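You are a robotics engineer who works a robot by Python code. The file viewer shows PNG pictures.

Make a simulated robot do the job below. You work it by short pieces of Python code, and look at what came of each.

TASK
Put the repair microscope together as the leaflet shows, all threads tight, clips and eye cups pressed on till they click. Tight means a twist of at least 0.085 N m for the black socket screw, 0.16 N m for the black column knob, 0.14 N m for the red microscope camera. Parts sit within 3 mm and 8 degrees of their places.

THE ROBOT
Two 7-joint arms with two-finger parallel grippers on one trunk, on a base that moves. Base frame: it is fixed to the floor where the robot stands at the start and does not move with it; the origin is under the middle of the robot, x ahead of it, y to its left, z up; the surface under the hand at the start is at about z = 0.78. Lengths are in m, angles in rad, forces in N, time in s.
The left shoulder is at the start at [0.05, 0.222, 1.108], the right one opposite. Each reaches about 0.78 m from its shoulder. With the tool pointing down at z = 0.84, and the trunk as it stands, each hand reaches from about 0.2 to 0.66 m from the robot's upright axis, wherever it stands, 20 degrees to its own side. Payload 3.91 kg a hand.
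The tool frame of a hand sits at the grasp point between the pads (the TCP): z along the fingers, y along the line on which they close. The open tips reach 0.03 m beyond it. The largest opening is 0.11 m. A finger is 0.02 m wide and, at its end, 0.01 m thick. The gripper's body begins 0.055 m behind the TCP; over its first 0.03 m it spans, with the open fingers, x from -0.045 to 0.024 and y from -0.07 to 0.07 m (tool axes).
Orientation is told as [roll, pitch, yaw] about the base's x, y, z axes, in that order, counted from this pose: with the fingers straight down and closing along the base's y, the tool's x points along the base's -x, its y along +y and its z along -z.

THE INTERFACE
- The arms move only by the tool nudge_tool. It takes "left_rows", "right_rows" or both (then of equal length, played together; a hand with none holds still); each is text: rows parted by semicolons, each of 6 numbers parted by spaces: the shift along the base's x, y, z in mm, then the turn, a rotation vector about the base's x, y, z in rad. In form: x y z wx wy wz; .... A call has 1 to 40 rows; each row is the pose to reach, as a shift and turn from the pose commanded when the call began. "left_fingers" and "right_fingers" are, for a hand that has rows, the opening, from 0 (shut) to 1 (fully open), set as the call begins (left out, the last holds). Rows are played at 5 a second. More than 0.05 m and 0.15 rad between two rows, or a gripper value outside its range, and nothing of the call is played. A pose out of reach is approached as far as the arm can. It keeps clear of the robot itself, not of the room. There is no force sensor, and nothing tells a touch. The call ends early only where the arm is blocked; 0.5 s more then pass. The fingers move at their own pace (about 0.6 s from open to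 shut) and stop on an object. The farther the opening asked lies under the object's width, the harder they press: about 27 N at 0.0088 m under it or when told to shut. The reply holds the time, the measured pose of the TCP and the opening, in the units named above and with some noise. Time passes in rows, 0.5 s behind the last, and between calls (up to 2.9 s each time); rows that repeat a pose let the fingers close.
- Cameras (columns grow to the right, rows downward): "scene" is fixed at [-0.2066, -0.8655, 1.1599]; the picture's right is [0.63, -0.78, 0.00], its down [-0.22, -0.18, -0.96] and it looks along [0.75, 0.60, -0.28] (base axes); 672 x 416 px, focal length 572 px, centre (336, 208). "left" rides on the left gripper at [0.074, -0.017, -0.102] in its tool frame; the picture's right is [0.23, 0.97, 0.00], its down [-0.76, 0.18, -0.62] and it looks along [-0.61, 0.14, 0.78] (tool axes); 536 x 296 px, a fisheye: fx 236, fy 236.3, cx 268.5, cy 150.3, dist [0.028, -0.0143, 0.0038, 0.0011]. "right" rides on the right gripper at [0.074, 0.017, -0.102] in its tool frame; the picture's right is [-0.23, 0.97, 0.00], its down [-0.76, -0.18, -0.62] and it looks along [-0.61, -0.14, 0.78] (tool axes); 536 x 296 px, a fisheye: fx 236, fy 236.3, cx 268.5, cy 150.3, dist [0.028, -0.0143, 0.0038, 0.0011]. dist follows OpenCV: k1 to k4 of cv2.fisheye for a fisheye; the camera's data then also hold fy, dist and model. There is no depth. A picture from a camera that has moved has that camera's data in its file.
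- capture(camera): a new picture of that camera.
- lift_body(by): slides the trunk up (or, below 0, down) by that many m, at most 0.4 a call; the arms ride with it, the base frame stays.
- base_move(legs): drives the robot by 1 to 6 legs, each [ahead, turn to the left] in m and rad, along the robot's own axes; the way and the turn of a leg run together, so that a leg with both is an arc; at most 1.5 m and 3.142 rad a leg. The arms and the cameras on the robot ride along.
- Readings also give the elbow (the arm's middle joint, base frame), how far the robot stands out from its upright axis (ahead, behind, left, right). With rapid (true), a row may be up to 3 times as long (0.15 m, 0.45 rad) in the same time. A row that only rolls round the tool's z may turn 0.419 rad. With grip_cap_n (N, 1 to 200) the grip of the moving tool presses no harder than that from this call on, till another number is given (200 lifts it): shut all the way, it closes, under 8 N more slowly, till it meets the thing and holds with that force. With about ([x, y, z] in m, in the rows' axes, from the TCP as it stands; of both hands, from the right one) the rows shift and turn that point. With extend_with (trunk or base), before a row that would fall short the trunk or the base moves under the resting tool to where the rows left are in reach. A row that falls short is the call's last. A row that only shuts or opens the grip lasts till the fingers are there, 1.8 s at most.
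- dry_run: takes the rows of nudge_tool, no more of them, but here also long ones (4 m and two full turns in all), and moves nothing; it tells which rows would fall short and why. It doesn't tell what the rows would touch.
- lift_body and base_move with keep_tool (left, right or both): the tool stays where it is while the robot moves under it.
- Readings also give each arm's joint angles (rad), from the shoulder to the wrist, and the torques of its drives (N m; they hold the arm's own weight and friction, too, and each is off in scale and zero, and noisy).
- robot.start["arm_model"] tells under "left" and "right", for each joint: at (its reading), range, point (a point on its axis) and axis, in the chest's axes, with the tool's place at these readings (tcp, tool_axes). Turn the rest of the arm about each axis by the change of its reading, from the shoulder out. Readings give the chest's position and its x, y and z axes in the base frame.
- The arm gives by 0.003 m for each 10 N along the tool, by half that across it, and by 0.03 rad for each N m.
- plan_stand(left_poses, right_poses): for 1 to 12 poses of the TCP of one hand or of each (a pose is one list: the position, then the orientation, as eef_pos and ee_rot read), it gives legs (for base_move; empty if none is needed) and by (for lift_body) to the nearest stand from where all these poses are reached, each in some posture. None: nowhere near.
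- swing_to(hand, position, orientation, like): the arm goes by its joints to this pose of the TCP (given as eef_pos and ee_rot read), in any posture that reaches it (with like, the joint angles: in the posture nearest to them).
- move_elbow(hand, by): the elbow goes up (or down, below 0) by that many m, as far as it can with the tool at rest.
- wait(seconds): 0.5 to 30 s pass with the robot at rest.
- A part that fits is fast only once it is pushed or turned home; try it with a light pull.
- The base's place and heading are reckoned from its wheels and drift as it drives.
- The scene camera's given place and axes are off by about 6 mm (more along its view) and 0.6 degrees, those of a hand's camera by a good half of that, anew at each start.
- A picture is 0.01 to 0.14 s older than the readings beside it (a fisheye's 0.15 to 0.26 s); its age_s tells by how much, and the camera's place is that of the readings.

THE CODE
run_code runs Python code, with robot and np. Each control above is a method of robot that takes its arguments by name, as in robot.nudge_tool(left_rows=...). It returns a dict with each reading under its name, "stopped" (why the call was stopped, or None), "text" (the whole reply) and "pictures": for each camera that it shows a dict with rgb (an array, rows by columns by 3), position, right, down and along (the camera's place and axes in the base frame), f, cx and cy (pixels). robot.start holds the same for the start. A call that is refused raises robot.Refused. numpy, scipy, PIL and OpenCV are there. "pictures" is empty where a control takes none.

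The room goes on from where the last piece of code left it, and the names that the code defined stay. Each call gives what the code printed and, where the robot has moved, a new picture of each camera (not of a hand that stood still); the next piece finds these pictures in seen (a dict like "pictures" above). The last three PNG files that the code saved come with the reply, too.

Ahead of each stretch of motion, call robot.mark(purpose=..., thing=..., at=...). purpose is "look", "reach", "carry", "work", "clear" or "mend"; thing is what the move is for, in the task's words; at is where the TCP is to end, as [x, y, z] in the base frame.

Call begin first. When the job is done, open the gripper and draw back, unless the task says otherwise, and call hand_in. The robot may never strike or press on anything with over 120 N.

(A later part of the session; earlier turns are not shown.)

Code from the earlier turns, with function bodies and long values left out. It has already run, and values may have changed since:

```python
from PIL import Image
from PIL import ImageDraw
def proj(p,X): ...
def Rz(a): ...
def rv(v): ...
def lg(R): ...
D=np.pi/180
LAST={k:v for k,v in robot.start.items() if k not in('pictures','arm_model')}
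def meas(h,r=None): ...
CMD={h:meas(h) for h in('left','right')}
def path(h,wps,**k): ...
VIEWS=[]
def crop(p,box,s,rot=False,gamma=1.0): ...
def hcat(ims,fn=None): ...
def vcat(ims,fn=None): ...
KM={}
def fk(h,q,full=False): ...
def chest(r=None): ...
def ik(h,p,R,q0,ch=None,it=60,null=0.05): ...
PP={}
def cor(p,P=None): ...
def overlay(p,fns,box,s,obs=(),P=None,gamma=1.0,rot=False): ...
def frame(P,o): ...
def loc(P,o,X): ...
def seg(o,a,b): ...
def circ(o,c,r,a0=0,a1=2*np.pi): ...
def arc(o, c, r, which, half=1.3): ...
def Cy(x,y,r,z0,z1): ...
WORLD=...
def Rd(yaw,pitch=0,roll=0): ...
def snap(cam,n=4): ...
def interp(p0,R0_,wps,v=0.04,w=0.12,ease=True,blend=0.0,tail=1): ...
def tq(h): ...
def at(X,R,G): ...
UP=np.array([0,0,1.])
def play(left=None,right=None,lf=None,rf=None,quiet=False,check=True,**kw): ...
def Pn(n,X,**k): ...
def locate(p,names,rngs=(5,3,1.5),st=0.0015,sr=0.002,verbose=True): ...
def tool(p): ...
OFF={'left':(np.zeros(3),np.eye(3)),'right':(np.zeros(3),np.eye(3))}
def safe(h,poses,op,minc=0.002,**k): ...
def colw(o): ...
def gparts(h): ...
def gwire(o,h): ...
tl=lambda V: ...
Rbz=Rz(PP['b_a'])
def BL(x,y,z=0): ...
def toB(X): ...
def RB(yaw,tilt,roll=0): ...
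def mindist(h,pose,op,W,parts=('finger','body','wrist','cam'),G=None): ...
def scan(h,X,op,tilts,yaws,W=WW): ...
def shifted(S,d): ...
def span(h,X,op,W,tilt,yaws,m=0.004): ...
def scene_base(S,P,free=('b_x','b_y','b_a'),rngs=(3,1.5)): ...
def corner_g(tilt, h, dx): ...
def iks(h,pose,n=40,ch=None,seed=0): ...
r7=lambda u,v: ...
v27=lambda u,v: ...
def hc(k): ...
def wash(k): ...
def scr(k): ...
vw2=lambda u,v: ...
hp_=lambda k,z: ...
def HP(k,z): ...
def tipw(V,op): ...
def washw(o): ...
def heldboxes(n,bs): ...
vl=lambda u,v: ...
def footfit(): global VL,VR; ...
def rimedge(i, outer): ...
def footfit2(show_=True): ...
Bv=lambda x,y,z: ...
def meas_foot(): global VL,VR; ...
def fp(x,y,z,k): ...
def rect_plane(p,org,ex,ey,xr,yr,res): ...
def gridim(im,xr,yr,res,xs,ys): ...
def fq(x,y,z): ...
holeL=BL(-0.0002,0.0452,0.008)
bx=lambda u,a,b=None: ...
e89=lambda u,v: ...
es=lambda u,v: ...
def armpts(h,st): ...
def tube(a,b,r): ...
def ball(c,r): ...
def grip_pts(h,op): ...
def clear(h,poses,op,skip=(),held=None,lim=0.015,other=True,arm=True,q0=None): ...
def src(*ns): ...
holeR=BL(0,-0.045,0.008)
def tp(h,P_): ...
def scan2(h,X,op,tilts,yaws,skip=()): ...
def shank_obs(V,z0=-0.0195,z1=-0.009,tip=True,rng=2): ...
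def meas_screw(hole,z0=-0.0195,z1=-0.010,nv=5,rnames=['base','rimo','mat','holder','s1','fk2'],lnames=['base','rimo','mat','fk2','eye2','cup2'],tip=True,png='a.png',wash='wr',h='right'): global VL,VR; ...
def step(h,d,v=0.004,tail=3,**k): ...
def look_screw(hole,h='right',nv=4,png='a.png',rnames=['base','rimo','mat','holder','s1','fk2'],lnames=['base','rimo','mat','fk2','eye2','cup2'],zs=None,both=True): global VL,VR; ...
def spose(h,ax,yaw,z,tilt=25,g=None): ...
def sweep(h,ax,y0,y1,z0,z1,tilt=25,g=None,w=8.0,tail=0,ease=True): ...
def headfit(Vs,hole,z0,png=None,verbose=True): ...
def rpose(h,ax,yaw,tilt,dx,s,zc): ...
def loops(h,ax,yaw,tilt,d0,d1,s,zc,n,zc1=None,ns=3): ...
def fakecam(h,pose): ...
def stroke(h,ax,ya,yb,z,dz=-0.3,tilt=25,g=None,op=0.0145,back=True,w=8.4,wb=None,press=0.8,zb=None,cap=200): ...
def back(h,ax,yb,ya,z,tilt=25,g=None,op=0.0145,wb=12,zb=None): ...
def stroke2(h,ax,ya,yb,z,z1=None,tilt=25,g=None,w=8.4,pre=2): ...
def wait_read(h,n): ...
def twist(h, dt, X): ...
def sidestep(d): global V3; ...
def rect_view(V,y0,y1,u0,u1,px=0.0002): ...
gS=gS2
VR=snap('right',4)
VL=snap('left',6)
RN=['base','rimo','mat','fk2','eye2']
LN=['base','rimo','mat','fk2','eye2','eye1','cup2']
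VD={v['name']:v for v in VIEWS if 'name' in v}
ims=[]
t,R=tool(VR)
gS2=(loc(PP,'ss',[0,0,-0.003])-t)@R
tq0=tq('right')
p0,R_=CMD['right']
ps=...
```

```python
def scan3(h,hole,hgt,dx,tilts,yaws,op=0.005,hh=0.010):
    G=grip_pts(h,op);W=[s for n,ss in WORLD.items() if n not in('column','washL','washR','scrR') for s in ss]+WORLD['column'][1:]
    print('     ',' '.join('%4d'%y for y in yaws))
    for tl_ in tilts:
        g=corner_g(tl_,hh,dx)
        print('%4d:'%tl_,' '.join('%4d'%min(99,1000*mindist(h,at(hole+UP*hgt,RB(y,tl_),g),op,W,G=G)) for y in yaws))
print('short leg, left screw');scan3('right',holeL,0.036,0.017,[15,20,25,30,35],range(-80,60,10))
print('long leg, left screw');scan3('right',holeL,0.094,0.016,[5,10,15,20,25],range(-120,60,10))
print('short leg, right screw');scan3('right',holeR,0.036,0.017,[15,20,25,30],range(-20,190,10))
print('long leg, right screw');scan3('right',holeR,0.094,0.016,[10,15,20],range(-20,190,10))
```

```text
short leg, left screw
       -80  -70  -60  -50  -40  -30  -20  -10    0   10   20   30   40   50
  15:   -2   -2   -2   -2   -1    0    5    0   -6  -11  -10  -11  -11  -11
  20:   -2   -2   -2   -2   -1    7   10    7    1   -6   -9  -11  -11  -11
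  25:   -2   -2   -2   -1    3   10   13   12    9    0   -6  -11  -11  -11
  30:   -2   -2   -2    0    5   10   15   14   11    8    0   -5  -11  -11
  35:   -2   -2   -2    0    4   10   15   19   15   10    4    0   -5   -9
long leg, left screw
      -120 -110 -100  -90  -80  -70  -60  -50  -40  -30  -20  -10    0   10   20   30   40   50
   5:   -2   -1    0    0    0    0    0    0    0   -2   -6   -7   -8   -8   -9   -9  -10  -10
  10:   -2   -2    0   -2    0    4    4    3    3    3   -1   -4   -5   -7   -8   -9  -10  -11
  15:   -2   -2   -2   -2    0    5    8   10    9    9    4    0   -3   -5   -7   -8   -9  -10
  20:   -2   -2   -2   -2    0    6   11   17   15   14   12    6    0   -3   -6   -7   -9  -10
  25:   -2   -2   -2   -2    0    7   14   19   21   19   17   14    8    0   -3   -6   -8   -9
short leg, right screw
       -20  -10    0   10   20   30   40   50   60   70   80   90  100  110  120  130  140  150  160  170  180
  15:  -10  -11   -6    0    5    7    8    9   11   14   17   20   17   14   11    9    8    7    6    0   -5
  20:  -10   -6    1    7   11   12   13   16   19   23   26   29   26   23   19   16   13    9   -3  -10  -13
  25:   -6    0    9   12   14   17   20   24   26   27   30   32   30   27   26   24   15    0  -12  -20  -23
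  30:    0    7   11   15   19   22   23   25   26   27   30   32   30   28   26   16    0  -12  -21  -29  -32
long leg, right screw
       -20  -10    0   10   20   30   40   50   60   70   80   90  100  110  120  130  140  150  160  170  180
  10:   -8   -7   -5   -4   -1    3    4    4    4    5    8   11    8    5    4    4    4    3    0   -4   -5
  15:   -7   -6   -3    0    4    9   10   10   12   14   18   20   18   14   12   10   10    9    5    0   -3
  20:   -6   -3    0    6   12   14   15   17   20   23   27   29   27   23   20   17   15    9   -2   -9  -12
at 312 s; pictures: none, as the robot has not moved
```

```python
gK=corner_g(23,0.010,0.018);print(gK)
def track(h,poses,q0,ch=None,lab=None):
    q=np.array(q0,float);cp,cR=ch or chest()
    for i,(p,R) in enumerate(poses):
        q,e=ik(h,p,R,q,ch=ch,it=60,null=0.05);m=np.min(np.minimum(q-KM[h]['lo'],KM[h]['hi']-q));el=cp+cR@fk(h,q,True)[3][3]
        print('  ',lab[i] if lab else i,np.round(q,2),'err %.4f margin %.2f elbow'%(e,m),np.round(toB(el),2))
    return q
print(KM['right']['lo'],KM['right']['hi'],KM['left']['lo'],KM['left']['hi'])
ys=[0,-25,-50,-72,-90]
print('right arm, left screw');track('right',[at(holeL+UP*0.094,RB(y,23),gK) for y in ys],LAST['right_joint angles'],lab=ys)
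print('left arm, left screw');track('left',[at(holeL+UP*0.094,RB(y,23),gK) for y in ys],LAST['left_joint angles'],lab=ys)
ys=[0,20,40,60,80]
print('left arm, right screw');track('left',[at(holeR+UP*0.094,RB(y,23),gK) for y in ys],LAST['left_joint angles'],lab=ys)
ys=[20,60,100,140]
print('right arm, right screw');track('right',[at(holeR+UP*0.094,RB(y,23),gK) for y in ys],LAST['right_joint angles'],lab=ys)
print(toB(chest()[0]),[toB(armpts(h,LAST)[1]) for h in('left','right')])
```

```text
[-0.0105  0.      0.0273]
[-1.1519 -0.4014 -2.5656  0.0349 -2.8623 -2.0071 -3.002 ] [2.9671 2.5656 2.5656 2.5133 2.8623 2.0071 3.002 ] [-1.1519 -0.4014 -2.5656  0.0349 -2.8623 -2.0071 -3.002 ] [2.9671 2.5656 2.5656 2.5133 2.8623 2.0071 3.002 ]
right arm, left screw
   0 [ 1.27  0.38 -1.61  1.83  0.86 -1.48  1.54] err 0.0000 margin 0.53 elbow [-0.13 -0.24  0.32]
   -25 [ 1.36  0.24 -1.7   1.69  0.97 -1.58  1.99] err 0.0000 margin 0.43 elbow [-0.12 -0.2   0.35]
   -50 [ 1.41  0.11 -1.74  1.5   1.13 -1.65  2.34] err 0.0000 margin 0.36 elbow [-0.11 -0.16  0.36]
   -72 [ 1.42  0.02 -1.75  1.29  1.27 -1.7   2.6 ] err 0.0000 margin 0.31 elbow [-0.11 -0.13  0.36]
   -90 [ 1.43 -0.04 -1.76  1.12  1.38 -1.73  2.79] err 0.0000 margin 0.21 elbow [-0.12 -0.12  0.36]
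left arm, left screw
   0 [ 1.51  0.14 -1.88  1.67 -2.08  1.27 -1.49] err 0.0000 margin 0.54 elbow [-0.13  0.32  0.39]
   -25 [ 1.49  0.27 -1.85  1.74 -2.08  1.1  -1.97] err 0.0000 margin 0.67 elbow [-0.14  0.36  0.38]
   -50 [ 1.53  0.35 -1.89  1.71 -1.89  0.9  -2.56] err 0.0000 margin 0.44 elbow [-0.14  0.38  0.39]
   -72 [ 1.52  0.36 -1.88  1.6  -1.61  0.85 -2.98] err 0.0630 margin 0.02 elbow [-0.14  0.38  0.39]
   -90 [ 1.34  0.36 -1.61  1.47 -1.57  1.08 -2.98] err 0.2122 margin 0.02 elbow [-0.15  0.38  0.34]
left arm, right screw
   0 [ 1.47 -0.16 -1.84  1.36 -2.03  1.3  -1.52] err 0.0000 margin 0.24 elbow [-0.13  0.23  0.37]
   20 [ 1.46 -0.28 -1.84  1.2  -1.98  1.42 -1.26] err 0.0000 margin 0.13 elbow [-0.14  0.2   0.37]
   40 [ 1.41 -0.38 -1.81  0.96 -1.95  1.54 -1.06] err 0.0128 margin 0.02 elbow [-0.15  0.17  0.36]
   60 [ 1.35 -0.38 -1.73  0.69 -1.97  1.64 -0.89] err 0.1166 margin 0.02 elbow [-0.16  0.17  0.35]
   80 [ 1.35 -0.38 -1.71  0.62 -1.9   1.74 -0.61] err 0.1364 margin 0.02 elbow [-0.16  0.17  0.35]
right arm, right screw
   20 [ 1.17  0.78 -1.5   2.01  0.9  -1.27  0.98] err 0.0000 margin 0.50 elbow [-0.19 -0.35  0.32]
   60 [ 1.13  0.86 -1.39  1.88  1.26 -1.1  -0.01] err 0.0000 margin 0.64 elbow [-0.21 -0.36  0.32]
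   100 [ 1.15  0.75 -1.33  1.59  1.59 -1.28 -0.96] err 0.0000 margin 0.73 elbow [-0.19 -0.34  0.32]
   140 [ 1.27  0.55 -1.45  1.27  1.74 -1.52 -1.72] err 0.0000 margin 0.49 elbow [-0.15 -0.29  0.33]
[-0.4656  0.062   0.4092] [array([-0.4238,  0.2858,  0.4092]), array([-0.4075, -0.1583,  0.4092])]
at 312 s; pictures: none, as the robot has not moved
```

```python
K0=(np.array([PP['k_x'],PP['k_y'],0.7825]),Rz(PP['k_a']));print(toB(K0[0]))
def Kuse(X,psi):
    s=Rbz@np.array([-np.cos(psi*D),-np.sin(psi*D),0]);d=-UP;return (np.array(X,float),np.c_[s,d,np.cross(s,d)])
def Lgrip(yaw,t,gd=0.058):
    R=Rd(yaw*D,-t*D);g=corner_g(abs(t),0.0022,0.002 if abs(t)>10 else 0.01)*[np.sign(t) or 1,1,1];return at([0,gd,0],R,g)
def inK(K,pose): return (K[0]+K[1]@pose[0],K[1]@pose[1])
qL0=LAST['left_joint angles']
for yaw,t in((-90,-35),(-90,-20),(-90,0),(90,20),(90,35)):
    lg_=Lgrip(yaw,t);pk=inK(K0,lg_)
    print('--- pick yaw',yaw,'tilt',t)
    P1=interp(*CMD['left'],[(pk[0]+UP*0.05,pk[1]),pk],v=0.1,w=0.3,tail=0);q=np.array(qL0)
    for p,R in P1:q,e=ik('left',p,R,q)
    print('   pick',np.round(q,2),'%.3f'%e,'margin %.2f'%np.min(np.minimum(q-KM['left']['lo'],KM['left']['hi']-q)))
    for X,psi in((BL(-0.10,0.07,0.17),-85),(BL(-0.08,0.14,0.17),-90)):
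        ho=inK(Kuse(X,psi),lg_);q2=q.copy();mm=9;me=0
        for p,R in interp(*pk,[(pk[0]+UP*0.1,pk[1]),ho],v=0.1,w=0.3,tail=0):
            q2,e=ik('left',p,R,q2);mm=min(mm,np.min(np.minimum(q2-KM['left']['lo'],KM['left']['hi']-q2)));me=max(me,e)
        cp,cR=chest();print('   hand-over',np.round(q2,2),'%.3f'%me,'margin %.2f'%mm,'elbow',np.round(toB(cp+cR@fk('left',q2,True)[3][3]),2),'turn',round(np.linalg.norm(lg(ho[1]@pk[1].T))/D))
```

```text
[-0.2325  0.2398 -0.015 ]
--- pick yaw -90 tilt -35
   pick [ 1.4   0.37 -2.4   2.1  -2.03  1.52 -2.79] 0.000 margin 0.16
   hand-over [ 1.65 -0.22 -2.31  2.11 -2.48  1.72 -0.5 ] 0.000 margin 0.11 elbow [-0.13  0.22  0.42] turn 123
   hand-over [ 1.68  0.06 -2.45  2.28 -2.77  1.63 -0.57] 0.000 margin 0.05 elbow [-0.13  0.3   0.43] turn 120
--- pick yaw -90 tilt -20
   pick [ 1.45  0.62 -2.4   2.23 -2.21  1.32 -2.91] 0.000 margin 0.09
   hand-over [ 1.54 -0.37 -2.47  2.01 -2.58  1.95 -0.38] 0.028 margin 0.02 elbow [-0.15  0.18  0.38] turn 123
   hand-over [ 1.58 -0.12 -2.55  2.19 -2.84  1.91 -0.39] 0.088 margin 0.02 elbow [-0.13  0.25  0.39] turn 120
--- pick yaw -90 tilt 0
   pick [ 1.61  0.84 -2.55  2.28 -2.33  0.86 -2.98] 0.038 margin 0.02
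   hand-over [ 1.33 -0.38 -2.55  1.82 -2.78  1.99 -0.39] 0.167 margin 0.02 elbow [-0.16  0.17  0.33] turn 123
   hand-over [-0.67 -0.37 -0.28  1.95 -2.84 -0.25 -2.98] 0.297 margin 0.02 elbow [-0.57  0.17  0.18] turn 120
--- pick yaw 90 tilt 20
   pick [ 1.08  0.82 -1.97  2.23 -2.34  1.59  0.01] 0.000 margin 0.29
   hand-over [ 1.46 -0.27 -2.41  2.01 -2.7   1.99  2.64] 0.027 margin 0.02 elbow [-0.14  0.2   0.36] turn 123
   hand-over [ 1.58 -0.12 -2.55  2.19 -2.84  1.91  2.75] 0.094 margin 0.02 elbow [-0.13  0.25  0.39] turn 120
--- pick yaw 90 tilt 35
   pick [ 1.25  0.49 -2.22  2.1  -2.14  1.69  0.25] 0.000 margin 0.32
   hand-over [ 1.51 -0.11 -2.22  2.11 -2.61  1.82  2.48] 0.000 margin 0.11 elbow [-0.13  0.25  0.38] turn 123
   hand-over [ 1.58  0.18 -2.36  2.28 -2.84  1.69  2.42] 0.005 margin 0.02 elbow [-0.13  0.34  0.4 ] turn 120
at 312 s; pictures: none, as the robot has not moved
```

```python
from scipy.spatial import cKDTree
gK=corner_g(23,0.0095,0.016)
def Rgrip(t=23,g=None):
    # right tool pose in the key's frame
    K=Kuse([0,0,0],0);p,R=at([0,0,0],RB(0,t),gK if g is None else g);return (K[1].T@p,K[1].T@R)
def handgap(pl,pr,ol=0.016,orr=0.016):
    A=grip_pts('left',ol);B_=grip_pts('right',orr);o=[]
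    for ka,a in A.items():
        tr=cKDTree(a@pl[1].T+pl[0])
        for kb,b in B_.items():o.append((round(tr.query(b@pr[1].T+pr[0])[0].min()*1000),ka,kb))
    return sorted(o)[:3]
for yaw,t in((-90,-35),(-90,-28),(90,35),(90,28)):print(yaw,t,handgap(Lgrip(yaw,t),Rgrip()))
def marg(h,q): return np.min(np.minimum(q-KM[h]['lo'],KM[h]['hi']-q))
rs=np.random.RandomState(0);res=[]
qr0=np.array([1.42,0.02,-1.75,1.29,1.27,-1.7,2.6])
for yaw,t,ql0 in((-90,-30,[1.65,-0.22,-2.31,2.11,-2.48,1.72,-0.5]),(90,30,[1.5,-0.11,-2.22,2.11,-2.61,1.82,2.48])):
    lg_=Lgrip(yaw,t);rg_=Rgrip();out=[]
    for i in range(260):
        X=np.array([rs.uniform(-0.16,-0.05),rs.uniform(0.0,0.2),rs.uniform(0.15,0.24)]);psi=rs.uniform(-115,-70);a,b=rs.uniform(-30,10),rs.uniform(-5,35)
        K=Kuse(BL(*X),psi);K=(K[0],rv(Rbz@[-a*D*-1*-1,0,0])@rv(Rbz@[0,b*D,0])@K[1])
        ql,el=ik('left',*inK(K,lg_),ql0,it=40);qr,er=ik('right',*inK(K,rg_),qr0,it=40)
        if max(el,er)<1e-3:out.append((round(min(marg('left',ql),marg('right',qr)),2),np.round(X,3),round(psi),round(a),round(b),np.round(ql,2),np.round(qr,2)))
    print(yaw,t)
    for o in sorted(out,key=lambda o:-o[0])[:6]:print('  ',*o)
```

```text
-90 -35 [(27, 'finger', 'finger'), (28, 'body', 'finger'), (39, 'body', 'body')]
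-90 -28 [(32, 'finger', 'finger'), (37, 'body', 'finger'), (53, 'body', 'body')]
90 35 [(1, 'cam', 'body'), (27, 'finger', 'finger'), (29, 'cam', 'finger')]
90 28 [(7, 'cam', 'body'), (32, 'finger', 'finger'), (43, 'cam', 'finger')]
-90 -30
   0.32 [-0.051  0.043  0.21 ] -103 -29 25 [ 1.85 -0.05 -2.03  1.99 -1.94  1.5  -1.41] [ 1.64  0.23 -1.71  1.24  2.13 -1.68  2.62]
   0.31 [-0.051  0.013  0.22 ] -102 -20 22 [ 1.84 -0.08 -2.    1.98 -2.05  1.46 -1.3 ] [ 1.75  0.25 -1.82  1.32  2.13 -1.69  2.69]
   0.28 [-0.08   0.1    0.236] -86 -13 19 [ 1.96 -0.04 -2.1   2.23 -2.01  1.56 -0.89] [ 1.82 -0.02 -1.8   1.28  2.1  -1.68  2.68]
   0.27 [-0.098  0.037  0.163] -93 -16 33 [ 1.7  -0.13 -2.03  1.99 -1.96  1.52 -1.09] [ 1.6   0.15 -1.84  1.32  2.1  -1.7   2.59]
   0.27 [-0.1    0.163  0.159] -79 -28 28 [ 1.74 -0.1  -2.29  2.13 -1.93  1.71 -0.89] [ 1.48 -0.03 -1.6   1.25  1.86 -1.54  2.5 ]
   0.26 [-0.125  0.077  0.203] -78 -5 30 [ 1.86 -0.15 -2.01  2.14 -1.83  1.55 -0.74] [ 1.76 -0.03 -1.87  1.38  2.15 -1.71  2.59]
90 30
   0.31 [-0.07   0.121  0.236] -83 -25 17 [ 1.94 -0.09 -2.16  2.17 -1.96  1.7   2.16] [ 1.74  0.08 -1.66  1.37  1.98 -1.55  2.65]
   0.31 [-0.072  0.01   0.188] -103 -19 27 [ 1.7  -0.07 -1.97  1.98 -2.08  1.49  1.84] [ 1.67  0.24 -1.84  1.32  2.13 -1.7   2.69]
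   0.29 [-0.089  0.143  0.194] -89 -25 30 [ 1.84  0.07 -2.13  2.23 -1.94  1.62  2.05] [ 1.58 -0.07 -1.66  1.1   2.05 -1.68  2.55]
   0.29 [-0.058  0.13   0.195] -90 -17 20 [ 1.74  0.15 -2.15  2.22 -2.28  1.63  2.06] [ 1.64 -0.11 -1.72  1.06  1.95 -1.7   2.65]
   0.29 [-0.078  0.071  0.189] -89 -11 25 [ 1.71 -0.01 -2.04  2.11 -2.12  1.59  2.13] [ 1.68  0.01 -1.83  1.23  2.06 -1.72  2.63]
   0.25 [-0.07   0.11   0.211] -79 -3 12 [ 1.72  0.01 -2.12  2.18 -2.31  1.73  2.41] [ 1.79 -0.15 -1.85  1.23  1.93 -1.71  2.69]
at 312 s; pictures: none, as the robot has not moved
```

```python
Lw2=(BL(-0.205,0.335,0.075),RB(-80,-8))
PL=path('left',[(CMD['left'][0]+Bv(-45,35,22),RB(-30,20)),Lw2],v=0.03,w=0.11,blend=0.02);qL=safe('left',PL,0.0146,lim=0.03)
play(left=PL,quiet=True)
step('right',(-0.2,0.1,-8.2),v=0.003)
look_screw(holeL,nv=4,both=False,rnames=RN,zs=0.0118);print(twist('right',tq('right')-tq0,holeL))
```

```text
left 15 rows; near: finger-eye1 20.4@0 | ik err 0.0623 margin 0.02 q_end [ 1.89  0.92 -2.55  2.33 -2.01  1.03 -2.98]
Traceback (most recent call last):
  File "code166", line 3, in <module>
    play(left=PL,quiet=True)
    ~~~~^^^^^^^^^^^^^^^^^^^^
  File "code42", line 11, in play
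    if 'every row is in reach' not in t:raise RuntimeError(t)
                                        ^^^^^^^^^^^^^^^^^^^^^
RuntimeError: left hand would fall short: row 12, 13, 14, 15 (row 12: joint 3, 7 at its end (1 is at the shoulder); short by 0.004 m and 0.017 rad; another posture of the arm reaches the last pose; with extend_with the robot looks for a place from which the rows are in reach)
at 312 s; pictures: scene
```

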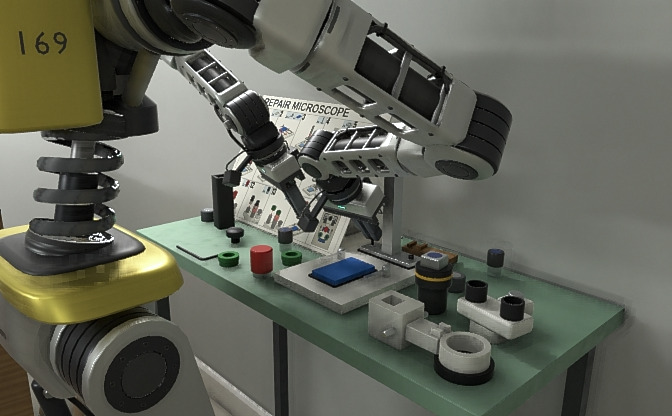

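```python
Lw2=(BL(-0.212,0.345,0.07),RB(62,6))
PL=path('left',[(CMD['left'][0]+Bv(-40,60,20),RB(0,20)),Lw2],v=0.03,w=0.11,blend=0.02);qL=safe('left',PL,0.0146,lim=0.03)
clear('right',[at(holeL+UP*0.007,RB(-30,41),gS)],0.0145,skip=('washL',),other=Lw2,lim=0.04)
robot.mark(purpose='reach',thing='hex key',at=[float(x) for x in Lw2[0]])
play(left=PL,quiet=True)
robot.mark(purpose='work',thing='black socket screw',at=[float(x) for x in CMD['right'][0]-UP*0.008])
step('right',(-0.2,0.1,-8.2),v=0.003)
look_screw(holeL,nv=4,both=False,rnames=RN,zs=0.0118);print(twist('right',tq('right')-tq0,holeL))
```

```text
left 17 rows; near: finger-eye1 19.6@0, body-otherhand 27.3@0 | ik err 0.0000 margin 0.14 q_end [ 0.92  1.29 -1.55  2.38 -2.24  1.36 -0.9 ]
right 1 rows; near: finger-column 1.5@0, finger-leaflet 3.1@0, body-leaflet 4.9@0, finger-base 9.8@0, body-column 26.2@0, finger-table 27.0@0, body-support 27.1@0, cam-eye1 27.7@0, finger-support 35.6@0, finger-clipL 38.1@0 | ik err 0.0000 margin 0.27 q_end [ 0.89  0.12 -1.53  1.49  0.23 -1.74  1.92]
right pos [ 0.582  -0.3172  0.8399] rpy(deg) [ -0.1 -40.3  -1.5] open 0.0084 err mm [ 0.  -0.4  2.5] deg [ 0.03 -0.07 -0.01] q [ 1.02  0.4  -1.71  1.78  0.26 -1.3   1.58]
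v156 right exact [ 0.5815 -0.3174  0.8393] rpy [ -0.17 -40.37  -1.48] err mm [-0.5  -0.54  1.89] deg [-0.06 -0.11 -0.02] open 0.0084
grip point - hole [-0.37 -0.08 10.21] true-cmd [-0.86 -1.37  2.23] tq [10.53 -1.12  4.54  2.85 -0.28  0.64 -0.07]
(array([ 2.2,  2.7, -5. ]), np.float64(-0.036))
at 317 s; pictures: scene, right, left, a.png
```

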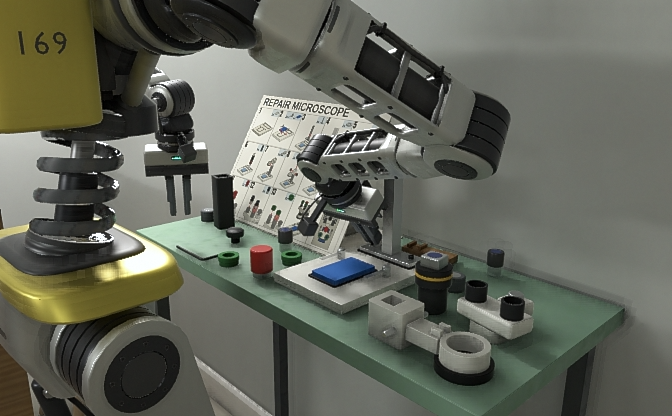

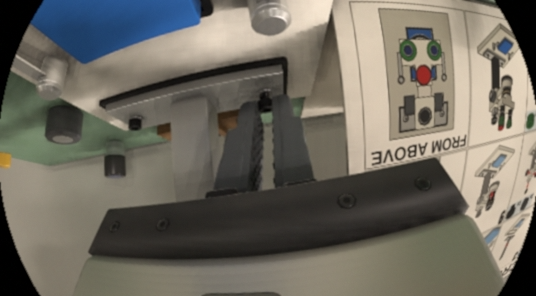

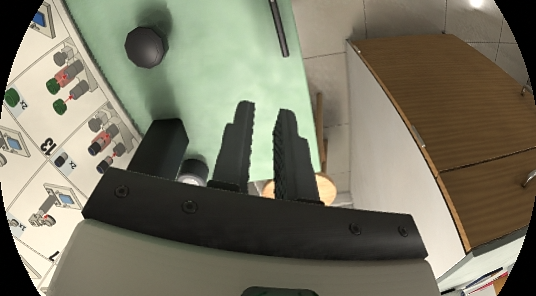

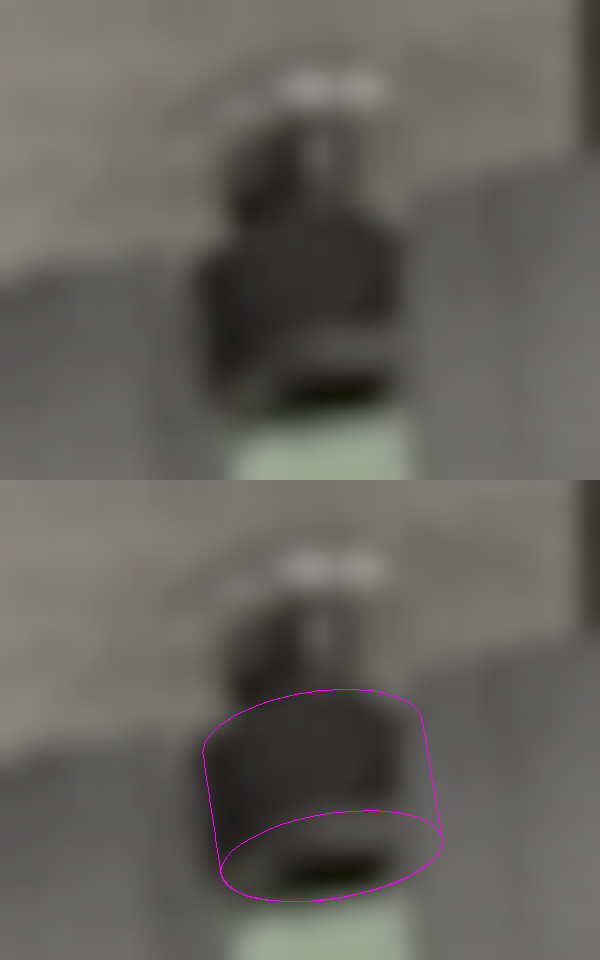

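```python
OFF['right']=(np.array([-0.0006,-0.0010,0.0002]),np.eye(3))
axL=holeL+Bv(0.0,0.0,0);TURN=[0.]
gP=corner_g(42,0.0045,0.001)
print(np.round((CMD['right'][0]-spose('right',axL,7,8.2,40,gS2)[0])@Rbz*1000,1))
safe('right',tp('right',sweep('right',axL,15,-26,7,7,42,gP)),0.0145,skip=('washL',),minc=0.001)
P_=sweep('right',axL,7,-26,8.2,8.2,40,gS2);play(right=P_,quiet=True);TURN[0]+=33;print(tq('right'),LAST['right_opening'])
def cyc(z,z1,ya=15,yb=-26,press=0.8,w=13,first=False):
    P_=([CMD['right']]*(2 if first else 1))+sweep('right',axL,yb,ya,z,z,42,gP,w=w)
    play(right=P_,rf=0.0142/0.11,quiet=True,check=False,rapid=True)
    P_=[spose('right',axL,ya,z,42,gP)]+sweep('right',axL,ya,yb,z-press*0.7,z1-press,42,gP,w=w)
    play(right=P_,rf=0,quiet=True,check=False,rapid=True);TURN[0]+=ya-yb
    print('%.0f open %.4f tq %s err %s'%(TURN[0],LAST['right_opening'],tq('right'),np.round((meas('right')[0]-CMD['right'][0])@Rbz*1000,1)))
def opened_look(z,z0,ya=15,yb=-26):
    P_=[CMD['right']]+sweep('right',axL,yb,ya,z,z,42,gP,w=13,tail=2);play(right=P_,rf=0.0142/0.11,quiet=True,check=False,rapid=True)
    global gS2;gS2=gP
    look_screw(holeL,nv=5,both=False,rnames=RN,zs=z0*1e-3);return headfit([VR],holeL,z0,'a.png')
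z=9.0
for i in range(8):
    cyc(z,z-0.11,w=8.4 if i<1 else 13,first=i==0);z-=0.11
opened_look(z,11)
```

```text
[-0.1  0.2 -0.1]
right 7 rows; near: finger-column 2.5@0, finger-leaflet 5.0@6, body-column 8.1@0, finger-base 10.8@0, body-leaflet 11.4@6 | ik err 0.0000 margin 0.28 q_end [ 0.75  0.13 -1.38  1.53  0.04 -1.73  1.75]
[ 9.28 -2.07  3.68  2.78  0.02  0.59 -0.01] 0.0085
74 open 0.0085 tq [ 9.66 -2.81  3.81  3.2  -0.08  0.47  0.  ] err [-1.   1.1  1.7]
115 open 0.0087 tq [10.17 -2.53  4.25  3.35 -0.21  0.16 -0.04] err [0.7 0.5 1. ]
156 open 0.0084 tq [10.26 -2.18  3.94  3.87 -0.21  0.21 -0.03] err [-1.2  1.6  1.4]
197 open 0.0086 tq [10.45 -2.16  4.48  3.61 -0.34 -0.55 -0.01] err [-0.7 -0.4  2. ]
238 open 0.0087 tq [10.09 -2.74  4.16  3.53 -0.22  0.31 -0.01] err [-0.3  1.   1.4]
279 open 0.0085 tq [11.35 -3.12  4.84  3.79 -0.48  0.07 -0.01] err [-0.6 -0.1  1.2]
320 open 0.0088 tq [ 9.66 -2.04  3.92  3.58  0.02 -0.01 -0.05] err [-0.2 -0.1 -0.2]
361 open 0.0090 tq [ 9.65 -1.82  3.86  3.13 -0.09 -0.43 -0.03] err [-0.6  1.   2.2]
v157 right exact [ 0.5816 -0.3185  0.836 ] rpy [ -0.02 -42.08   6.85] err mm [ 0.22 -0.01 -1.53] deg [-0.   -0.08  0.29] open 0.0138
grip point - hole [ 0.2  -0.04  7.48] true-cmd [-0.26 -1.31 -0.48] tq [11.83 -0.55  5.28  3.29 -0.42  0.05 -0.05]
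head top - hole [-0.01 -0.37 11.26]
at 351 s; pictures: scene, right, a.png
```

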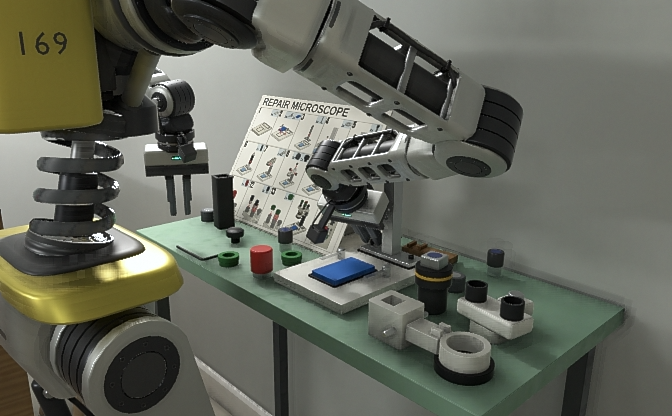

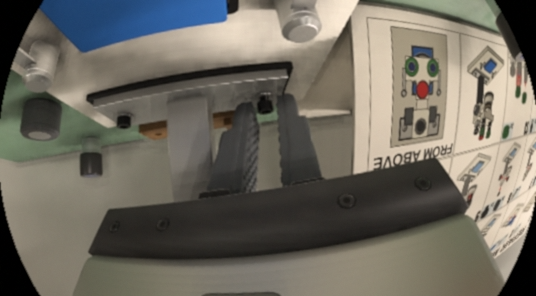

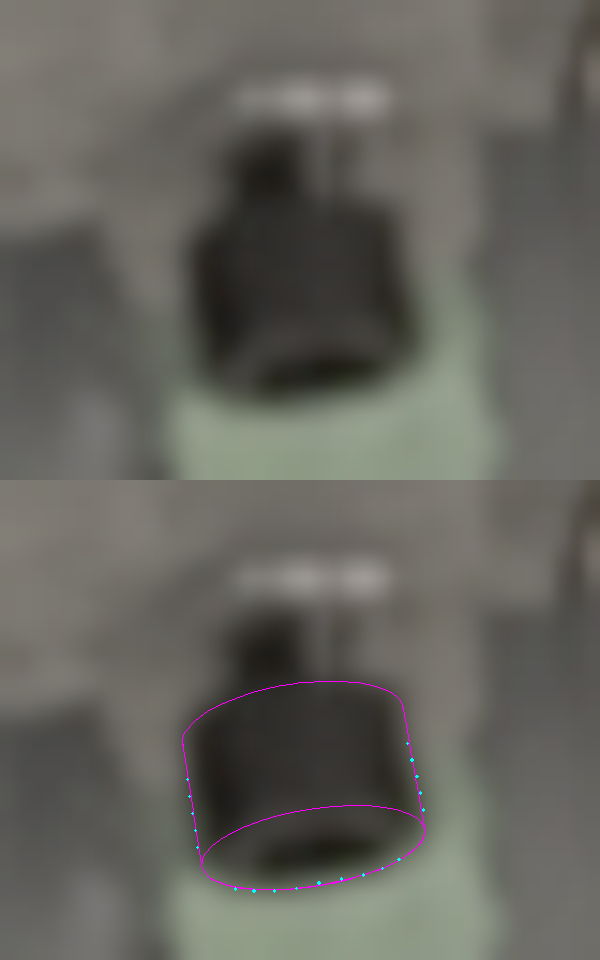

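```python
axL=holeL+Bv(0.0,-0.2,0)
def turn_only(z,z1,ya=15,yb=-26,press=0.5,w=13):
    P_=[spose('right',axL,ya,z,42,gP)]+sweep('right',axL,ya,yb,z-press*0.7,z1-press,42,gP,w=w)
    play(right=P_,rf=0,quiet=True,check=False,rapid=True);TURN[0]+=ya-yb
def run(n,z,zmin=6.3):
    turn_only(max(z,zmin),max(z-0.11,zmin));z-=0.11
    for i in range(n-1):
        cyc(max(z,zmin),max(z-0.11,zmin),press=0.4 if z>7 else 0.1);z-=0.11
    return max(z,zmin)
z=run(12,8.2)
opened_look(z,10)
```

```text
443 open 0.0089 tq [ 9.47 -3.03  4.03  3.71  0.08 -0.12 -0.01] err [-0.3  1.1  0.6]
484 open 0.0092 tq [11.08 -1.78  4.56  3.44 -0.39 -0.47  0.  ] err [-0.7  0.8  1.1]
525 open 0.0086 tq [11.09 -1.1   4.37  2.67 -0.56 -0.16 -0.02] err [-1.   0.4  0.9]
566 open 0.0085 tq [11.93 -0.95  4.37  3.57 -0.75 -0.22 -0.05] err [ 0.1  0.3 -0.2]
607 open 0.0089 tq [ 9.53 -1.53  3.85  3.2  -0.07 -0.31 -0.04] err [-0.5  0.4  1.2]
648 open 0.0086 tq [10.58 -1.04  4.34  3.13 -0.37 -1.03 -0.01] err [-0.4  0.1  0.2]
689 open 0.0085 tq [ 9.19 -2.13  3.7   3.54  0.2  -0.11 -0.01] err [-0.2 -0.7  1.4]
730 open 0.0087 tq [11.32 -0.57  4.49  2.58 -0.61 -1.02 -0.03] err [-1.   0.3  1.3]
771 open 0.0086 tq [ 9.34 -1.7   3.64  3.4  -0.02 -0.27 -0.02] err [-0.4  1.5  1.2]
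812 open 0.0085 tq [10.21 -0.85  3.95  2.69 -0.26 -0.46 -0.03] err [-0.4 -0.4  1.4]
853 open 0.0089 tq [ 9.83 -1.84  3.85  3.88 -0.09  0.09 -0.06] err [-0.4  0.4  0.9]
v158 right exact [ 0.5803 -0.3194  0.8338] rpy [ -0.21 -41.87   6.82] err mm [-1.05 -0.72 -2.5 ] deg [-0.17  0.11  0.14] open 0.0138
grip point - hole [-0.46 -0.41  6.02] true-cmd [-0.86 -1.38 -0.65] tq [11.7   0.25  5.22  3.31 -0.42  0.05 -0.01]
head top - hole [ 0.01 -0.33  9.85]
at 395 s; pictures: scene, a.png
```

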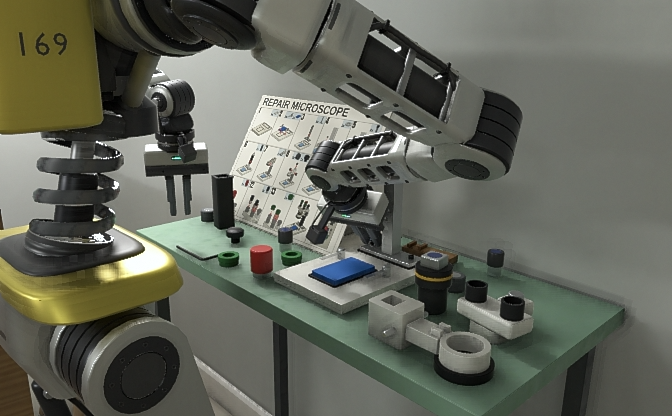

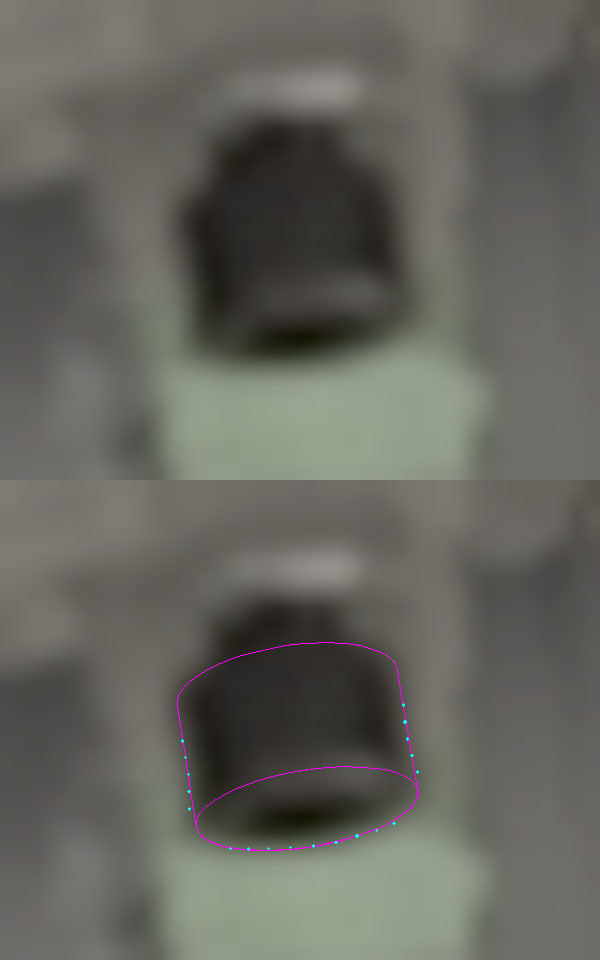

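```python
OFF['right']=(np.array([-0.0008,-0.0011,-0.0003]),np.eye(3))
import io,contextlib
s_=io.StringIO()
with contextlib.redirect_stdout(s_): z=run(19,6.6,zmin=6.4)
print('\n'.join(s_.getvalue().split('\n')[::3]))
opened_look(z,7.7)
Pn('sr',holeR+UP*0.0067)
X_=headfit([VR],holeR,6.8,'b.png')
```

```text
935 open 0.0084 tq [10.52 -1.47  4.09  3.49 -0.11 -0.78 -0.05] err [-0.4  1.   0.6]
1058 open 0.0088 tq [10.39 -1.57  3.84  3.84 -0.19  0.25 -0.06] err [ 0.  -0.3  1.8]
1181 open 0.0084 tq [10.06 -1.76  4.18  3.07 -0.18 -0.17 -0.04] err [-0.3 -0.3 -0.2]
1304 open 0.0085 tq [10.56 -3.47  4.34  4.07 -0.15 -0.14 -0.01] err [1.7 0.6 0.1]
1427 open 0.0082 tq [11.34 -2.7   4.64  3.96 -0.52  0.1  -0.04] err [1.2 0.7 0.7]
1550 open 0.0083 tq [12.13 -1.06  5.01  2.89 -0.85 -0.43 -0.05] err [-1.5  0.1  0.9]

v159 right exact [ 0.5801 -0.3177  0.8365] rpy [  0.18 -41.99   6.58] err mm [-1.51  0.96  0.14] deg [0.13 0.03 0.16] open 0.014
grip point - hole [-0.31 -0.3   7.39] true-cmd [-0.9  -1.55  0.68] tq [10.98 -0.33  5.15  3.28 -0.54  0.06 -0.03]
head top - hole [-0.06 -0.33  7.78]
head top - hole [-0.39 -0.17  6.99]
at 464 s; pictures: scene, a.png, b.png
```

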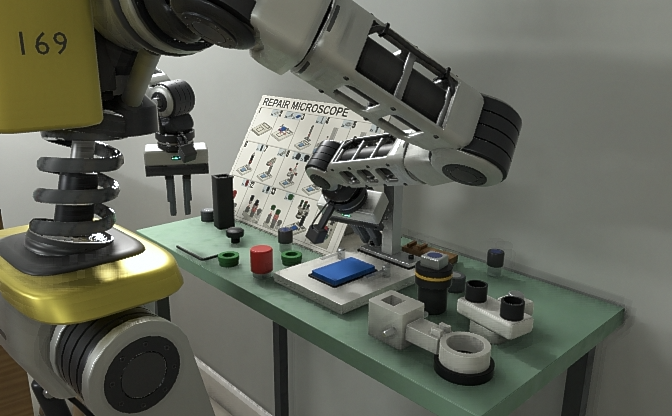

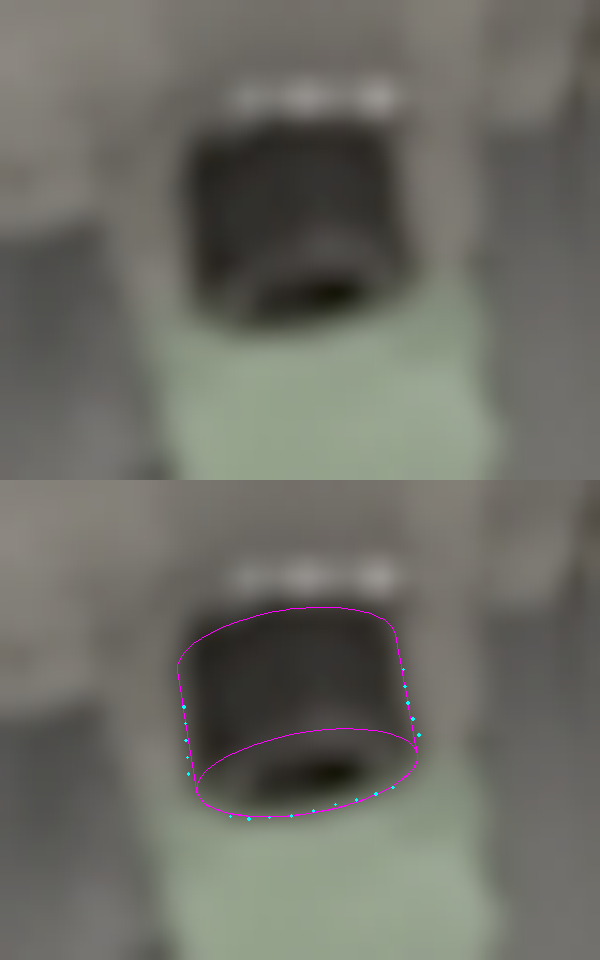

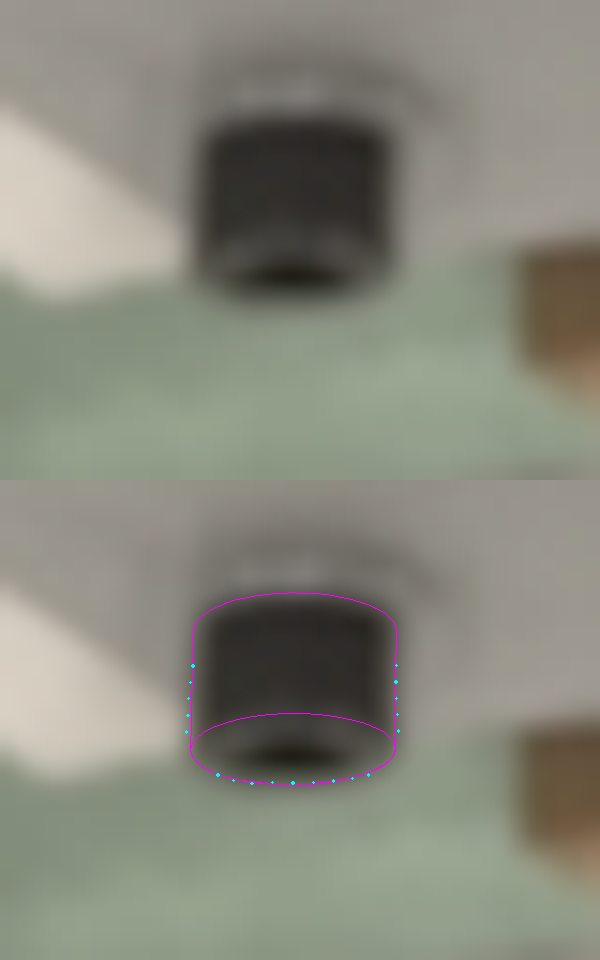

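```python
z=run(6,6.1,zmin=6.1)
opened_look(z,7.1)
```

```text
1714 open 0.0088 tq [10.6  -2.21  4.35  3.83 -0.37 -0.31 -0.04] err [-0.3  1.5  2.1]
1755 open 0.0085 tq [11.5  -0.62  4.76  2.77 -0.55 -1.    0.  ] err [ 0.5 -0.1 -1.3]
1796 open 0.0084 tq [11.03 -2.51  4.61  3.62 -0.42 -0.26 -0.03] err [-1.1  0.   1.9]
1837 open 0.0092 tq [11.45 -2.55  4.65  3.95 -0.63  0.08  0.03] err [-1.4 -0.6  0.5]
1878 open 0.0088 tq [10.97 -2.48  3.82  3.66 -0.26 -0.25  0.01] err [-0.7  0.7  1. ]
v160 right exact [ 0.5813 -0.3187  0.8363] rpy [  0.16 -42.06   6.37] err mm [-0.29 -0.03  0.3 ] deg [ 0.13 -0.05 -0.07] open 0.0136
grip point - hole [ 0.41 -0.59  6.2 ] true-cmd [-0.22 -1.79 -0.22] tq [10.73  0.38  5.14  3.67 -0.51  0.08 -0.02]
head top - hole [-0.08 -0.29  7.19]
at 487 s; pictures: scene, a.png
```

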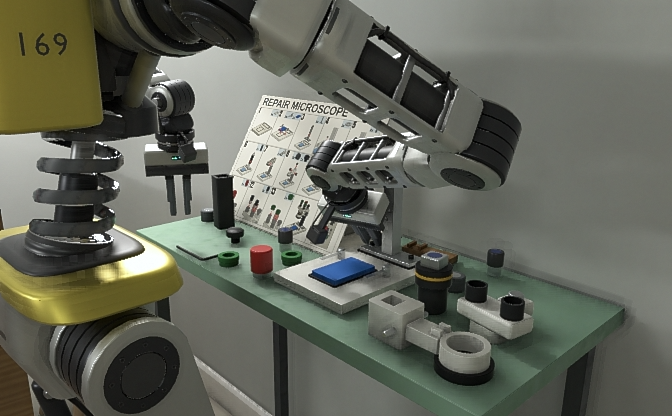

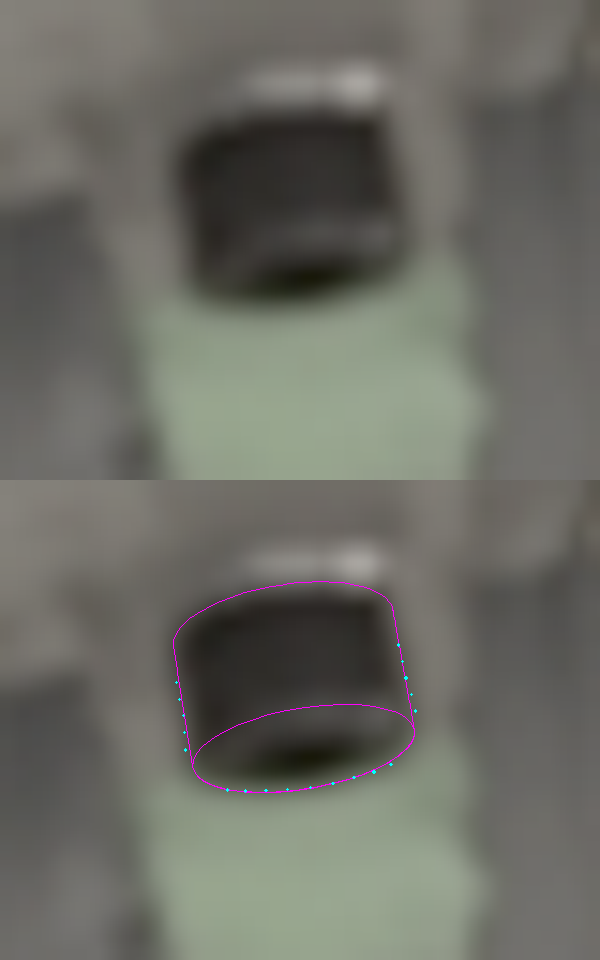

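```python
turn_only(6.1,6.1,press=0.1,w=8.4);print(tq('right'));cyc(6.1,6.1,press=0.1,w=8.4)
opened_look(6.1,7.1)
```

```text
[ 9.74 -1.26  3.81  2.98 -0.06 -0.48  0.03]
1960 open 0.0090 tq [ 9.38 -3.26  3.81  4.3   0.14  0.32  0.04] err [1.  0.5 1. ]
v161 right exact [ 0.5802 -0.3173  0.8357] rpy [ -0.14 -41.88   6.68] err mm [-1.35  1.29 -0.32] deg [-0.12  0.11  0.04] open 0.0137
grip point - hole [0.22 0.04 6.75] true-cmd [-0.35 -1.06  0.36] tq [11.94  0.52  5.07  3.63 -0.4   0.25 -0.1 ]
head top - hole [-0.07 -0.33  7.3 ]
at 494 s; pictures: scene, a.png
```

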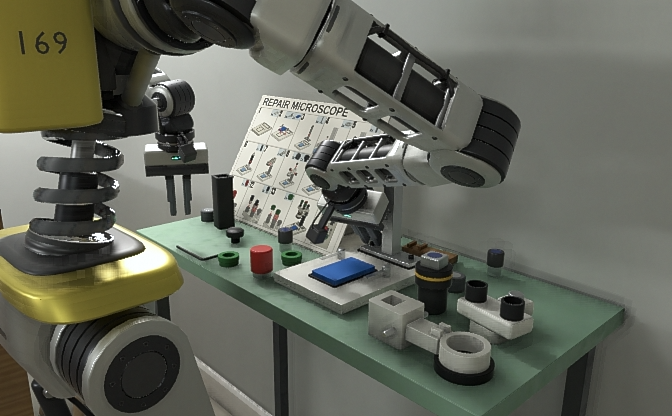

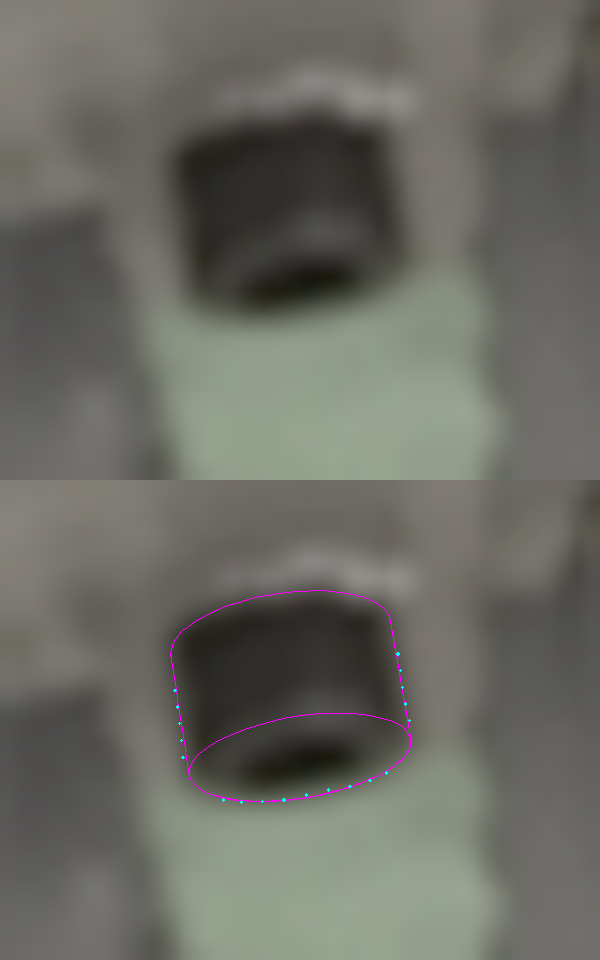

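```python
WORLD['scrL']=[Cy(holeL[0],holeL[1],0.0045,0.8055,0.8125)]
for t in(18,22,25):print(t,handgap(Lgrip(90,t,0.06),Rgrip()))
lg_=Lgrip(90,21,0.06);rg_=Rgrip()
def Kho(x):
    K=Kuse(BL(*x[:3]),x[3]);return (K[0],rv(Rbz@[-x[4]*D,0,0])@rv(Rbz@[0,x[5]*D,0])@K[1])
ql0=[1.84,0.07,-2.13,2.23,-1.94,1.62,2.05];qr0=[1.58,-0.07,-1.66,1.1,2.05,-1.68,2.55]
def seg_d(a,b,c,d):
    A=a+(b-a)*np.linspace(0,1,15)[:,None];B_=c+(d-c)*np.linspace(0,1,15)[:,None];return np.linalg.norm(A[:,None]-B_[None],axis=2).min()
def ev(x):
    K=Kho(x);ql,el=ik('left',*inK(K,lg_),ql0,it=40);qr,er=ik('right',*inK(K,rg_),qr0,it=40)
    if max(el,er)>1e-3:return -1,None,None,0
    A=fk('left',ql,True)[3];B_=fk('right',qr,True)[3];dd=min(seg_d(A[3],A[5],B_[3],B_[5]),seg_d(A[3],A[5],B_[1],B_[3]))
    return min(marg('left',ql),marg('right',qr),(dd-0.10)*5),ql,qr,dd
rs=np.random.RandomState(1);x=np.array([-0.08,0.09,0.19,-88,-20,28.]);best=ev(x)
lo=np.array([-0.14,0.03,0.16,-110,-28,0]);hi=np.array([-0.06,0.16,0.23,-70,5,32])
for i in range(250):
    y=np.clip(x+rs.randn(6)*[0.012,0.015,0.012,4,4,4],lo,hi);r=ev(y)
    if r[0]>best[0]:x,best=y,r
print(np.round(x,3),round(best[0],2),np.round(best[1],2),np.round(best[2],2),best[3]);xho=x
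KH=Kho(xho);print(np.round(Rbz.T@KH[1],2),np.round(toB(inK(KH,lg_)[0]),3),np.round(toB(inK(KH,rg_)[0]),3),np.round(Rbz.T@inK(KH,lg_)[1][:,2],2),np.round(Rbz.T@inK(KH,rg_)[1][:,2],2))
```

```text
18 [(31, 'cam', 'body'), (40, 'finger', 'finger'), (57, 'body', 'finger')]
22 [(22, 'cam', 'body'), (37, 'finger', 'finger'), (53, 'body', 'finger')]
25 [(15, 'cam', 'body'), (36, 'finger', 'finger'), (50, 'body', 'finger')]
[ -0.06    0.068   0.191 -97.909 -22.519  24.282] 0.36 [ 1.74 -0.03 -2.14  2.15 -2.28  1.62  2.03] [ 1.66  0.11 -1.79  1.22  2.1  -1.65  2.64] 0.22811923279152624
[[ 0.13 -0.41 -0.9 ]
 [ 0.94  0.35 -0.03]
 [ 0.33 -0.84  0.43]] [-0.109  0.087  0.156] [-0.049  0.078  0.215] [ 0.7   0.15 -0.7 ] [-0.43 -0.04 -0.9 ]
at 494 s; pictures: none, as the robot has not moved
```

```python
def both_clear(PL,PR,ol,orr,lim=0.03):
    n=max(len(PL),len(PR));PL=PL+[PL[-1]]*(n-len(PL));PR=PR+[PR[-1]]*(n-len(PR));ql=np.array(LAST['left_joint angles']);qr=np.array(LAST['right_joint angles']);cp,cR=chest();best={}
    GL=grip_pts('left',ol);GR=grip_pts('right',orr);ML=np.vstack(list(GL.values()))[::3];MR=np.vstack(list(GR.values()))[::3]
    for i in range(n):
        ql,_=ik('left',*PL[i],ql,it=25,null=0.02);qr,_=ik('right',*PR[i],qr,it=25,null=0.02);A=fk('left',ql,True)[3]@cR.T+cp;B_=fk('right',qr,True)[3]@cR.T+cp
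        a=ML@PL[i][1].T+PL[i][0];b=MR@PR[i][1].T+PR[i][0];s=np.linspace(0,1,20)[:,None];fa=A[3]+(A[5]-A[3])*s;fb=B_[3]+(B_[5]-B_[3])*s;ta,tb=cKDTree(a),cKDTree(b)
        for k,d in(('hands',ta.query(b)[0].min()),('Lhand-Rarm',ta.query(fb)[0].min()-0.045),('Rhand-Larm',tb.query(fa)[0].min()-0.045),('arms',np.linalg.norm(fa[:,None]-fb[None],axis=2).min()-0.09)):
            if d<best.get(k,(9,))[0]:best[k]=(d,i)
    print('two arms:',', '.join('%s %.0f@%d'%(k,v[0]*1000,v[1]) for k,v in best.items()));return min(v[0] for v in best.values())
pk=inK(K0,lg_);rho=inK(KH,rg_);rpre=(rho[0]-rho[1][:,2]*0.045,rho[1])
p0,R_=CMD['right']
PR=path('right',[(p0+Bv(-6,0,18),R_),(BL(-0.06,0.045,0.10),RB(-12,32)),(BL(-0.065,0.06,0.2),RB(-55,14)),rpre],v=0.03,w=0.13,blend=0.02)
PL=[CMD['left']]*4+path('left',[(pk[0]+Bv(0,10,35),RB(85,17)),(pk[0]+UP*0.012,pk[1])],v=0.015,w=0.07,blend=0.01,tail=3)
safe('right',PR,0.02,skip=('washL','scrL'),other=False,minc=0.001);safe('left',PL,0.02,other=False,lim=0.025);both_clear(PL,PR,0.02,0.02)
robot.mark(purpose='reach',thing='hex key',at=[float(x) for x in pk[0]])
play(left=PL,right=PR,lf=0.018/0.11,rf=0.018/0.11)
VL=snap('left',4)
Pn('kk',K0[0],a=PP['k_a']);PP.update(kL=0.0895,kS=0.0315)
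def keyw(o): return [seg(o,(0,0.008,0),(0,'kL',0)),seg(o,(0.008,0,0),('kS',0,0)),circ(o,(0.008,0.008,0),0.008,np.pi,1.5*np.pi)]
locate(VL,['key'],st=0.002)
hcat([overlay(VL,keyw('kk')+tipw(VL,0.018),(120,0,400,170),4.5)],'a.png')
```

```text
right 20 rows; near: finger-column 5.9@0, body-column 9.7@0 | ik err 0.0000 margin 0.11 q_end [ 1.72  0.07 -1.76  1.09  2.15 -1.74  2.58]
left 18 rows; near: finger-key 9.5@14, finger-table 12.3@14 | ik err 0.0000 margin 0.12 q_end [ 1.09  0.83 -1.96  2.26 -2.32  1.63  0.01]
two arms: hands 84@6, Lhand-Rarm 142@7, Rhand-Larm 94@8, arms 148@7
left pos [ 0.4004 -0.0326  0.8255] rpy(deg) [ -0.2 -21.   82. ] open 0.0177 err mm [-0.8  2.6  2.1] deg [ 0.   -0.16  0.4 ] q [ 1.16  0.82 -2.03  2.27 -2.29  1.6   0.05]
right pos [ 0.5692 -0.2788  1.0549] rpy(deg) [-25.3  -1.7 -95.7] open 0.018 err mm [-0.8  0.8  1.4] deg [-0.08 -0.14  0.18] q [ 1.54  0.07 -1.45  1.09  1.87 -1.92  2.66]
v162 left exact [ 0.402  -0.0338  0.8255] rpy [ -0.18 -21.05  81.94] err mm [0.8  1.45 2.04] deg [ 0.02 -0.18  0.29] open 0.0177
n 18 mad px 0.10 v162_tx=-2.9(0.3) v162_rx=0.0(2.0) v162_ty=-0.8(0.9) v162_ry=0.4(2.0) v162_tz=-0.3(1.8) v162_rz=0.8(1.6)
at 499 s; pictures: scene, right, left, a.png
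```

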